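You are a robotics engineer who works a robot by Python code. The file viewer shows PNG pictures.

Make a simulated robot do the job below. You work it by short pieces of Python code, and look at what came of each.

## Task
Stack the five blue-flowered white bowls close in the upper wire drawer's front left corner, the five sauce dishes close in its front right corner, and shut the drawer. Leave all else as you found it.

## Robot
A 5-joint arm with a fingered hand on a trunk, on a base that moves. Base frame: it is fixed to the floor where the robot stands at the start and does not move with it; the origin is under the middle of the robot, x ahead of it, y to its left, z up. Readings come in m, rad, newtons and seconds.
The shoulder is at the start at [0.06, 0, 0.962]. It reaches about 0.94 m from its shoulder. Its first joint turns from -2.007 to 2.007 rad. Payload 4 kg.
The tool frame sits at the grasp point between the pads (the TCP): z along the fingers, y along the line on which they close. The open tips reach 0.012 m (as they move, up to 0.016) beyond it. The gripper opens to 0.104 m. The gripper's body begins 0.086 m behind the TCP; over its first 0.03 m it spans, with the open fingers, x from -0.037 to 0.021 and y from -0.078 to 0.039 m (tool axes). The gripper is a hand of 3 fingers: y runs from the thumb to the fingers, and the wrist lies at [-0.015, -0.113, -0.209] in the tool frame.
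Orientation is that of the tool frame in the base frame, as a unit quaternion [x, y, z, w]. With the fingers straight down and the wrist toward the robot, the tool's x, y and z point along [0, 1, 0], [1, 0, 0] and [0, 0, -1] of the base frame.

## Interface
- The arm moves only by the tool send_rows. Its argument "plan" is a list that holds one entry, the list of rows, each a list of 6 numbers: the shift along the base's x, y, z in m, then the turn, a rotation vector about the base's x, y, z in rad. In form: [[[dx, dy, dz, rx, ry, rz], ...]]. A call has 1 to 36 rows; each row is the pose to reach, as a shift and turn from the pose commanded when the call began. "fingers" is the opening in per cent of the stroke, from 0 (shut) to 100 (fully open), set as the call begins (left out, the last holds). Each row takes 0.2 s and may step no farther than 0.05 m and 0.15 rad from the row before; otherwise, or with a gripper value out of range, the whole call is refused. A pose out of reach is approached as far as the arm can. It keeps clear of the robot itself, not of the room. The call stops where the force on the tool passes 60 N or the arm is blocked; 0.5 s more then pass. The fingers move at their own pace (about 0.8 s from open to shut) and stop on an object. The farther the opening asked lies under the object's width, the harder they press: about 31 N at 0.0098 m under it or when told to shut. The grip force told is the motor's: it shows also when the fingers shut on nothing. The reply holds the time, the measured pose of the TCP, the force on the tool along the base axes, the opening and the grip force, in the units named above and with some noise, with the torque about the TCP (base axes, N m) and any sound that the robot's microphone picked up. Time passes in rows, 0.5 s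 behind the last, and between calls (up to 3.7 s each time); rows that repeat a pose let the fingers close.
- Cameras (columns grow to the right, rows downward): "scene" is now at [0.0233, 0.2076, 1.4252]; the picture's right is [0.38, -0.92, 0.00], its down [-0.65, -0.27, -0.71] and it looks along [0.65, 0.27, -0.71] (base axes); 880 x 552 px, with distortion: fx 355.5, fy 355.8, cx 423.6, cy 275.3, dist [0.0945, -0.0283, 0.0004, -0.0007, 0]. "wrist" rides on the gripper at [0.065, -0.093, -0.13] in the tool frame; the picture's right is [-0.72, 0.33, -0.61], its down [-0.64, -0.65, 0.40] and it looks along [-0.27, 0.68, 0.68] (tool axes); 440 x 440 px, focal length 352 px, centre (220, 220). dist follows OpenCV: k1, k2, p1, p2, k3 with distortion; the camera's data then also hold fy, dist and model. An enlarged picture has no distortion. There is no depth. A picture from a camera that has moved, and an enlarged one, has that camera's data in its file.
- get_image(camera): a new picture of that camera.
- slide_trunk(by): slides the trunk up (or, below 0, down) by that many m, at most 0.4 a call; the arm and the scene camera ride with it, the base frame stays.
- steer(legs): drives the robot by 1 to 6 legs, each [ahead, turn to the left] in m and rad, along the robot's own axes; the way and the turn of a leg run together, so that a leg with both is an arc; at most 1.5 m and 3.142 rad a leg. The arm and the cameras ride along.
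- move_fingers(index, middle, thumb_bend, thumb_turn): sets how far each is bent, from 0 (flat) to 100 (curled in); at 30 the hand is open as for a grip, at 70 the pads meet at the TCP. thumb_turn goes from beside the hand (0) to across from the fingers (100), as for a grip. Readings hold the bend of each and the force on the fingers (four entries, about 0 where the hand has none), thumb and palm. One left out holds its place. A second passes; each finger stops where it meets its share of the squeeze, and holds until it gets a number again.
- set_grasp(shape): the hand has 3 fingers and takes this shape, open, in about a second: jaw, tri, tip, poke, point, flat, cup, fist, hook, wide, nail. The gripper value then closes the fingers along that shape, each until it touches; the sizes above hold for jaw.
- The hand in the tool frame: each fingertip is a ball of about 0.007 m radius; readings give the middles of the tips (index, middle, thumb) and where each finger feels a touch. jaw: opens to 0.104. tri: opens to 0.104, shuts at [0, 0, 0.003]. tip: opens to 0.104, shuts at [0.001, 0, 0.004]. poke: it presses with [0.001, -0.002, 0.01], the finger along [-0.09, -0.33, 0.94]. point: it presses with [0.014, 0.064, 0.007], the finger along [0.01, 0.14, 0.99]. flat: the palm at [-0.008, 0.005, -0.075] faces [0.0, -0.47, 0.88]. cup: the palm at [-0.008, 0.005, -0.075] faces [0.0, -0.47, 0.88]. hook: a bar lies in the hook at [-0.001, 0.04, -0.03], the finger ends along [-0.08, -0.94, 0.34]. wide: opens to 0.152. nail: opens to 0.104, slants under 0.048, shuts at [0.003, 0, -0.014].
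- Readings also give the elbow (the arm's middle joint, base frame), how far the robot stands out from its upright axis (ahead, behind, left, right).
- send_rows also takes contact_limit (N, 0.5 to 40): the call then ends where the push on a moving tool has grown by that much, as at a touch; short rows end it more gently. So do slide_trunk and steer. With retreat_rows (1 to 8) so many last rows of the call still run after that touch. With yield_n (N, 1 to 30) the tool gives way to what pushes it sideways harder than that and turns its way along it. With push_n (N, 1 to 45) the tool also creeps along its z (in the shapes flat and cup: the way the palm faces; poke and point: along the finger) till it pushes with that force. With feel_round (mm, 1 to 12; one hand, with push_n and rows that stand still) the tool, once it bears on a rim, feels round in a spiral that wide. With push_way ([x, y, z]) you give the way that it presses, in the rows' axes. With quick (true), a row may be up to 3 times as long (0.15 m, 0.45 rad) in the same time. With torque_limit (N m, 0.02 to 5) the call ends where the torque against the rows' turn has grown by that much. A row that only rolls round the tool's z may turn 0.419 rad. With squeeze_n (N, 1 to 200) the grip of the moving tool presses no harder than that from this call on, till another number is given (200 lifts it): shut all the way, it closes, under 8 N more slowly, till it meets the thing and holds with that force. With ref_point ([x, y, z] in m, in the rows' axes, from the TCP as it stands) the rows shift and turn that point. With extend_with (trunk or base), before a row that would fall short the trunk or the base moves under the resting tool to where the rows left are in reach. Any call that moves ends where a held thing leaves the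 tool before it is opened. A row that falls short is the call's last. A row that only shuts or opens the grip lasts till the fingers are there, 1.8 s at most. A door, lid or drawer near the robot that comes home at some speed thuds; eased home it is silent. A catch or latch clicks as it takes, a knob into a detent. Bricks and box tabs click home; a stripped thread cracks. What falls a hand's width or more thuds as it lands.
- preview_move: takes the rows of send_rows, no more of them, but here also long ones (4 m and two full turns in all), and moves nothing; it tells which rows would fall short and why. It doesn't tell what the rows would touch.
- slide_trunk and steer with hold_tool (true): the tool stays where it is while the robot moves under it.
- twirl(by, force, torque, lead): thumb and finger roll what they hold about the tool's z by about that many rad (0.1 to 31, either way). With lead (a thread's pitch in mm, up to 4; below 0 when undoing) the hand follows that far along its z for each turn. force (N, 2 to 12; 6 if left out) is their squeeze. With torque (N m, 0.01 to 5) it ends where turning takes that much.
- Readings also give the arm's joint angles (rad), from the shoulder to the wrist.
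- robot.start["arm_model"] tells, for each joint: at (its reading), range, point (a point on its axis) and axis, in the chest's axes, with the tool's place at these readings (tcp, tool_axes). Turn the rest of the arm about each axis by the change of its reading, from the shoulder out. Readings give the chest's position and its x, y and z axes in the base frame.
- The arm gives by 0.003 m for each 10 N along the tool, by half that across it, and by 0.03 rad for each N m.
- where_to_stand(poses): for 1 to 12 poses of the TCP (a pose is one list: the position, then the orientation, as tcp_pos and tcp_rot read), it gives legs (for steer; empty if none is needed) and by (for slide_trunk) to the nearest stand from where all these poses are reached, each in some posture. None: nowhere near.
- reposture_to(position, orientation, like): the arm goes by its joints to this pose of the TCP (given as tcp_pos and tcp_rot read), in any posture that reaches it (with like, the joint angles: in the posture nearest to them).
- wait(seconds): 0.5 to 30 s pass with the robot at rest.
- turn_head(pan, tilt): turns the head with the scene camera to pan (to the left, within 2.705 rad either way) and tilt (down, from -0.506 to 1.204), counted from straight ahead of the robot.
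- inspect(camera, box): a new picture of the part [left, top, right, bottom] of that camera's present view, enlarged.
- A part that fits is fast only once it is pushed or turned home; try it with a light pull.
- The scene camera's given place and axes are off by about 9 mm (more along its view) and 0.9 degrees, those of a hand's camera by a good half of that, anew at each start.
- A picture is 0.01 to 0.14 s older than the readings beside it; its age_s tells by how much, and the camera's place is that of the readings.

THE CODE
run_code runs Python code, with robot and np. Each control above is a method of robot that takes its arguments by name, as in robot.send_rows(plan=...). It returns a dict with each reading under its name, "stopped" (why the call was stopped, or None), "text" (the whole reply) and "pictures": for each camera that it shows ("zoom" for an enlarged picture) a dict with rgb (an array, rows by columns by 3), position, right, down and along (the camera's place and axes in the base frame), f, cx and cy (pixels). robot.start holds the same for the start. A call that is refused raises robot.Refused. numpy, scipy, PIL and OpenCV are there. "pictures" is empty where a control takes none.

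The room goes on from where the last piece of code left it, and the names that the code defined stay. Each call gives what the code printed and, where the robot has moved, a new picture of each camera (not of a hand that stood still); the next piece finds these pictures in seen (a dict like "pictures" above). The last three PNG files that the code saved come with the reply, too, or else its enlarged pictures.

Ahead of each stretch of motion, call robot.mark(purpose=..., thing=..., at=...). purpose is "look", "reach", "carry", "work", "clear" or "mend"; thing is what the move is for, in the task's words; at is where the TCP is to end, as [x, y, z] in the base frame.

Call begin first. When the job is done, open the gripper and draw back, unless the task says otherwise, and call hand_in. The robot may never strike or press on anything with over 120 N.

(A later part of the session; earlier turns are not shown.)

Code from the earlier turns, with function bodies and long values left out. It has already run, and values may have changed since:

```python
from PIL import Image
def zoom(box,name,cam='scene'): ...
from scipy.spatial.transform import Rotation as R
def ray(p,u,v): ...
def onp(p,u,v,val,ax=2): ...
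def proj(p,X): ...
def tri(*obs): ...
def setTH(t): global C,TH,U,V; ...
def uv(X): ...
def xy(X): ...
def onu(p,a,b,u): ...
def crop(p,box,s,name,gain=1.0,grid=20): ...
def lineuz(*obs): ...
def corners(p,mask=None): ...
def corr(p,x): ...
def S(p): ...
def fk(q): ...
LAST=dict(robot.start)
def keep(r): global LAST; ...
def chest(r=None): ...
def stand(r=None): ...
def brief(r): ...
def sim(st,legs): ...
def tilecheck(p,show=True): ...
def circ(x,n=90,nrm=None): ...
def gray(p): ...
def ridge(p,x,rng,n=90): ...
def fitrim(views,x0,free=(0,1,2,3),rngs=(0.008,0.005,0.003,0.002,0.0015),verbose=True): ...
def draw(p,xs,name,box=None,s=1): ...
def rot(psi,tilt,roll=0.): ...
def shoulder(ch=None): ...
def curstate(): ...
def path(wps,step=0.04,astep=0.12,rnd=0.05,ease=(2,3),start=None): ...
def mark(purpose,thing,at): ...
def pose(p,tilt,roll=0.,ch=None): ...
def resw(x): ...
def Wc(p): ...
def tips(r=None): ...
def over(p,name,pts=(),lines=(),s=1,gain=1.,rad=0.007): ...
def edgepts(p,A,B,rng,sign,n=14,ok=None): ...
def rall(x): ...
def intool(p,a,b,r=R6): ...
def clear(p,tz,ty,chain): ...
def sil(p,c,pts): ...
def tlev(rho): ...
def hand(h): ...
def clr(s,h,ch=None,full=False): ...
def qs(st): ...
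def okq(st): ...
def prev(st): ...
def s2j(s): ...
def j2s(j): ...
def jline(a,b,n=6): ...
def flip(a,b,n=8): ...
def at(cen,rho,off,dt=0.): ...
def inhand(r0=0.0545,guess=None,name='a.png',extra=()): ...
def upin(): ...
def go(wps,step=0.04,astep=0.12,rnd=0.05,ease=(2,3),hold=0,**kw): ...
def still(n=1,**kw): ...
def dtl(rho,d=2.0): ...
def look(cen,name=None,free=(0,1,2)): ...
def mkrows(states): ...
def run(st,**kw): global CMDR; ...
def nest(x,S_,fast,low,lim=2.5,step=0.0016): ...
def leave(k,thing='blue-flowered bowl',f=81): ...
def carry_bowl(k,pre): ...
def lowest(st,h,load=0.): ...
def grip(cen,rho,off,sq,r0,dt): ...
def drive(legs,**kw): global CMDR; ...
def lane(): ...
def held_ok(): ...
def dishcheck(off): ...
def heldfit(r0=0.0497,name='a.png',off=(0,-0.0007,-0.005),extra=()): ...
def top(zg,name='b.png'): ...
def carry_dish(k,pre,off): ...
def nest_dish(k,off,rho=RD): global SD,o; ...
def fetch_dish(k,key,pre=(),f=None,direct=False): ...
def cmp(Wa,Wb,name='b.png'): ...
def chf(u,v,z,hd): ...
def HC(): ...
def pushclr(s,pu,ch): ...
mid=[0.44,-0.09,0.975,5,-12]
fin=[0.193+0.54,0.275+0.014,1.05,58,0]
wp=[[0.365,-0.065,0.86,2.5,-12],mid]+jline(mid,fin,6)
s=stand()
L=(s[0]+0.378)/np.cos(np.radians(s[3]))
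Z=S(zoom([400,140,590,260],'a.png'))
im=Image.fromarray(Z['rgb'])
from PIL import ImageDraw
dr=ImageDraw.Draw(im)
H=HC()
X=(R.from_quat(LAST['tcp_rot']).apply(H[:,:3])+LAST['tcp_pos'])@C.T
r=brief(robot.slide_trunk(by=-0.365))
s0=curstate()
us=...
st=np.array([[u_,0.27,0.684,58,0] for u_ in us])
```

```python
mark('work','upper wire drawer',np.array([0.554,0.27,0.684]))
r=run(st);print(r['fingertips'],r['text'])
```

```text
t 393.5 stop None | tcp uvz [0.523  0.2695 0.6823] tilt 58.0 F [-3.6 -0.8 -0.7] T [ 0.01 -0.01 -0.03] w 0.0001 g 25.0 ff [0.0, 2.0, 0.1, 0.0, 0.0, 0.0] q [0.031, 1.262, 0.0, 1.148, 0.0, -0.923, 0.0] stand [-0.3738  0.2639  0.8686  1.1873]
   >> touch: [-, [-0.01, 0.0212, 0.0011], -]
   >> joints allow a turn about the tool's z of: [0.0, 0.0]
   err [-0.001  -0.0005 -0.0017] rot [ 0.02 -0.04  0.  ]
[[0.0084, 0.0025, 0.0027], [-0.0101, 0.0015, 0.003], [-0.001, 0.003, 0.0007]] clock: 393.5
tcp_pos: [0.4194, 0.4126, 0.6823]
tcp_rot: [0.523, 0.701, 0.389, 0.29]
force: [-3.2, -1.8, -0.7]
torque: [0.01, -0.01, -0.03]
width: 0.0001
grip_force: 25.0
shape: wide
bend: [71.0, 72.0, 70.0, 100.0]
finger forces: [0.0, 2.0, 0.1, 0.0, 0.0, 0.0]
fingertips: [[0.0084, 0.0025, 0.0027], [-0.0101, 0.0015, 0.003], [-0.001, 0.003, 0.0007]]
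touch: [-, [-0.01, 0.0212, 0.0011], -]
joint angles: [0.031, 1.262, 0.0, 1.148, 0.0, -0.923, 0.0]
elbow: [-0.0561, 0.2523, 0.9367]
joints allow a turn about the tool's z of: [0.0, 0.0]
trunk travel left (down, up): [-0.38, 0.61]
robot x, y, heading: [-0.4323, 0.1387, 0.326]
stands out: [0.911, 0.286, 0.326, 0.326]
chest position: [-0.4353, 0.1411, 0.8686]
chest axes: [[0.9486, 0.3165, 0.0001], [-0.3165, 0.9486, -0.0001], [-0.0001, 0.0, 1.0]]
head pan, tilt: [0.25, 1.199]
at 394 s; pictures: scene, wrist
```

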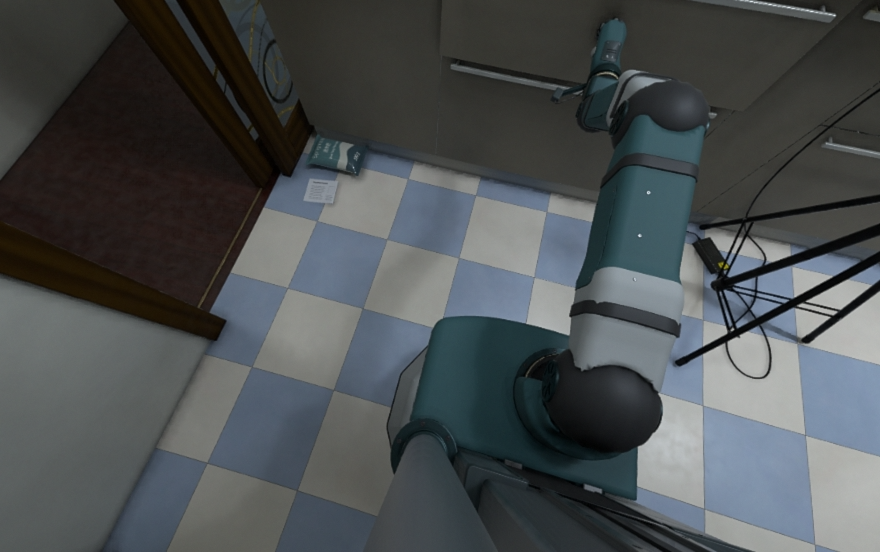

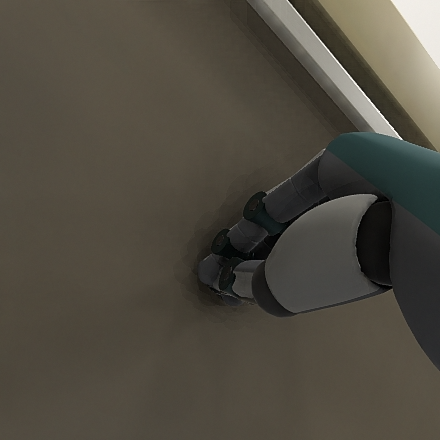

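```python
st=np.array([[u_,0.27,0.684,58,0] for u_ in [0.528,0.533,0.538,0.542,0.546,0.549,0.552,0.5545,0.557,0.559,0.561,0.563,0.565]])
r=run(st,contact_limit=9);print(r['fingertips'],r['text'])
```

```text
t 396.1 stop stopped in row 10: the force on the tool changed by as much as was asked; the commanded pose now lies on the row's line, as far along as the tool got | tcp uvz [0.5537 0.2704 0.684 ] tilt 58.0 F [-3.2 -0.4 -0.6] T [-0.01 -0.06 -0.02] w 0.0001 g 25.4 ff [0.0, 3.2, 0.0, 0.0, 0.0, 0.1] q [0.031, 1.354, 0.0, 0.937, 0.0, -0.806, 0.0] stand [-0.3738  0.264   0.8686  1.1818]
   >> touch: [-, [-0.0101, 0.0199, 0.0005], -]
   >> joints allow a turn about the tool's z of: [0.0, 0.0]
   >> heard: click
   >> stopped in row 10: the force on the tool changed by as much as was asked; the commanded pose now lies on the row's line, as far along as the tool got
   err [-0.0113  0.0004  0.    ] rot [ 0.02 -0.04 -0.04]
[[0.0066, 0.002, 0.002], [-0.0101, 0.0015, 0.003], [-0.001, 0.003, 0.0007]] clock: 396.1
tcp_pos: [0.4485, 0.4225, 0.684]
tcp_rot: [0.523, 0.701, 0.389, 0.29]
force: [-2.9, -1.3, -0.6]
torque: [0.01, -0.06, -0.02]
width: 0.0001
grip_force: 25.4
shape: wide
bend: [72.0, 72.0, 70.0, 100.0]
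finger forces: [0.0, 3.2, 0.0, 0.0, 0.0, 0.1]
fingertips: [[0.0066, 0.002, 0.002], [-0.0101, 0.0015, 0.003], [-0.001, 0.003, 0.0007]]
touch: [-, [-0.0101, 0.0199, 0.0005], -]
joint angles: [0.031, 1.354, 0.0, 0.937, 0.0, -0.806, 0.0]
elbow: [-0.0532, 0.2548, 0.9071]
joints allow a turn about the tool's z of: [0.0, 0.0]
trunk travel left (down, up): [-0.382, 0.608]
robot x, y, heading: [-0.4323, 0.1387, 0.324]
stands out: [0.942, 0.286, 0.326, 0.326]
chest position: [-0.4353, 0.1412, 0.8686]
chest axes: [[0.9486, 0.3164, 0.0001], [-0.3164, 0.9486, -0.0001], [-0.0001, 0.0001, 1.0]]
head pan, tilt: [0.25, 1.199]
heard: click
stopped in row 10: the force on the tool changed by as much as was asked; the commanded pose now lies on the row's line, as far along as the tool got
at 396 s; pictures: scene, wrist
```

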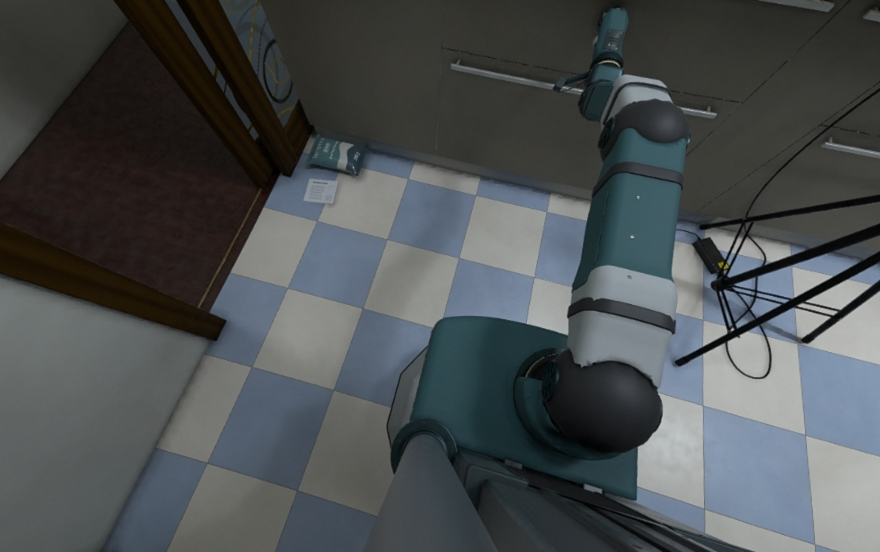

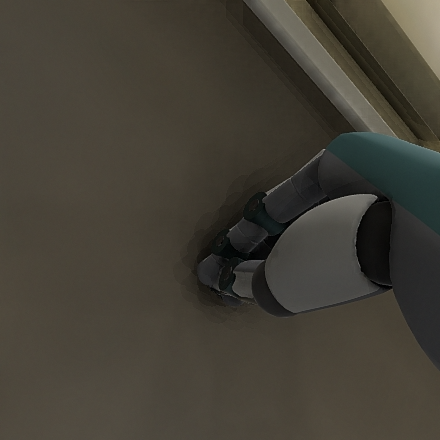

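```python
mark('clear','upper wire drawer',np.array([0.33,0.27,0.70]))
r=go([[0.485,0.27,0.686,58,0]],step=0.035,ease=(2,0))
r=go([[0.33,0.27,0.70,58,0]],step=0.04,ease=(0,2),fingers=100,squeeze_n=200)
Z=S(zoom([400,0,600,125],'a.png'));Z2=S(zoom([680,0,880,125],'b.png'))
for Zk,nm in((Z,'a.png'),(Z2,'b.png')):
    im=Image.fromarray(Zk['rgb']);dr=ImageDraw.Draw(im)
    for (u_,z_,col) in [(0.5396,0.799,'red')]:
        P=proj(Zk,np.array([xy([u_,v_,z_]) for v_ in np.linspace(-0.1,0.62,37)]))
        for a,b in P: dr.ellipse([a-1.5,b-1.5,a+1.5,b+1.5],fill=col)
    Image.fromarray((np.array(im).astype(float)*1.6).clip(0,255).astype(np.uint8)).save(nm)
```

```text
t 397.6 stop None | tcp uvz [0.4854 0.2707 0.6875] tilt 58.0 F [0.2 0.4 0.2] T [0.03 0.   0.  ] w 0.0001 g 25.0 ff [0.0, 0.1, 0.0, 0.0, 0.0, 0.0] q [0.031, 1.159, 0.0, 1.368, 0.0, -1.042, 0.0] stand [-0.3737  0.264   0.8686  1.1873]
   >> joints allow a turn about the tool's z of: [0.0, 0.0]
   err [0.0004 0.0007 0.0015] rot [ 0.02 -0.04  0.04]
t 399.0 stop None | tcp uvz [0.3296 0.2694 0.6993] tilt 58.0 F [-0.3  0.1  0.5] T [ 0.01 -0.01 -0.02] w 0.152 g 0.0 ff [0.1, 0.0, 0.0, 0.0, 0.0, 0.0] q [0.037, 0.897, 0.0, 2.012, 0.0, -1.426, 0.0] stand [-0.3737  0.264   0.8686  1.1873]
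   >> joints allow a turn about the tool's z of: [0.0, 0.0]
   err [-0.0004 -0.0006 -0.0007] rot [ 0.02 -0.04  0.21]
at 399 s; pictures: scene, wrist, a.png, b.png
```

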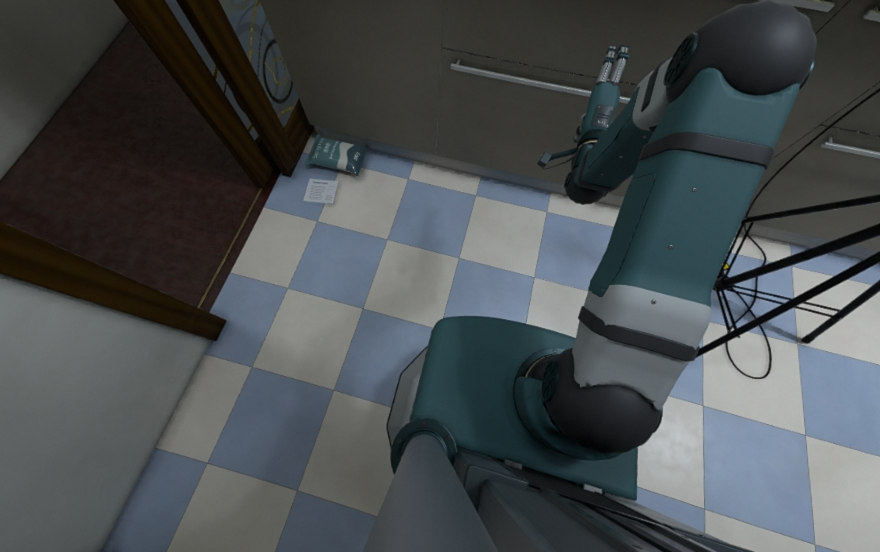

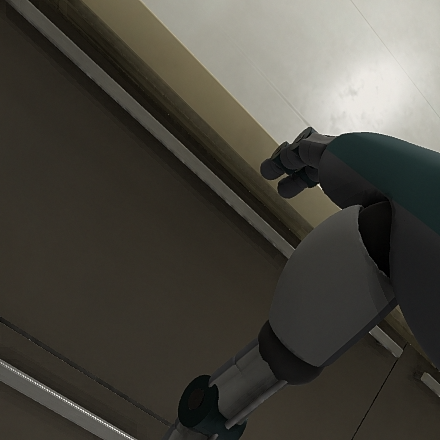

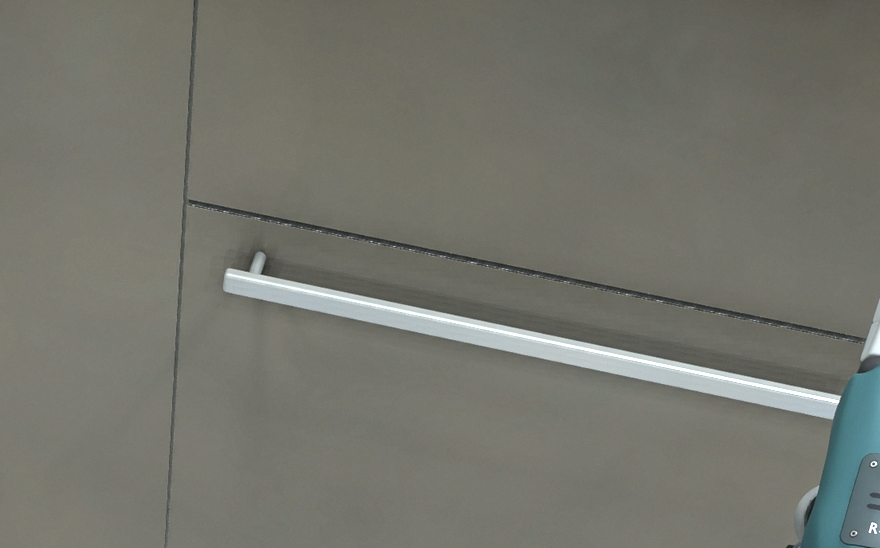

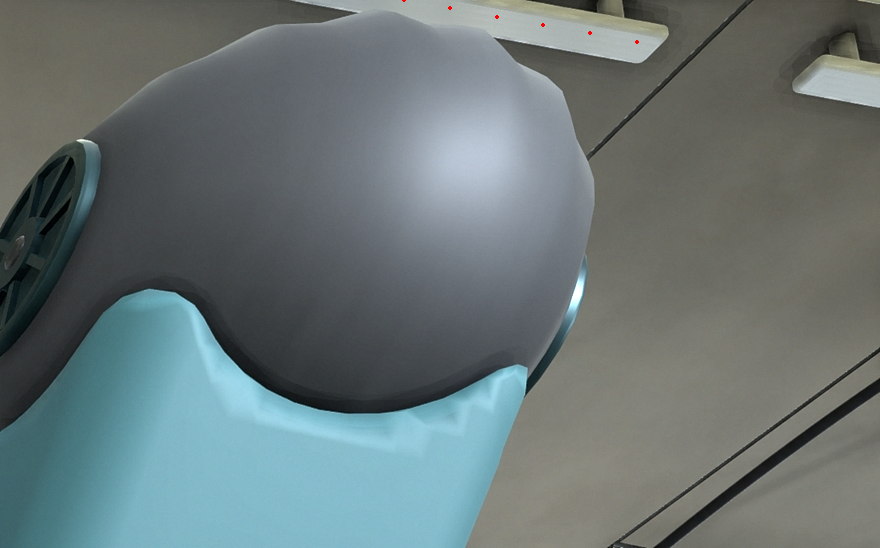

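Request:
hand_in()

```text
Handed in.
```

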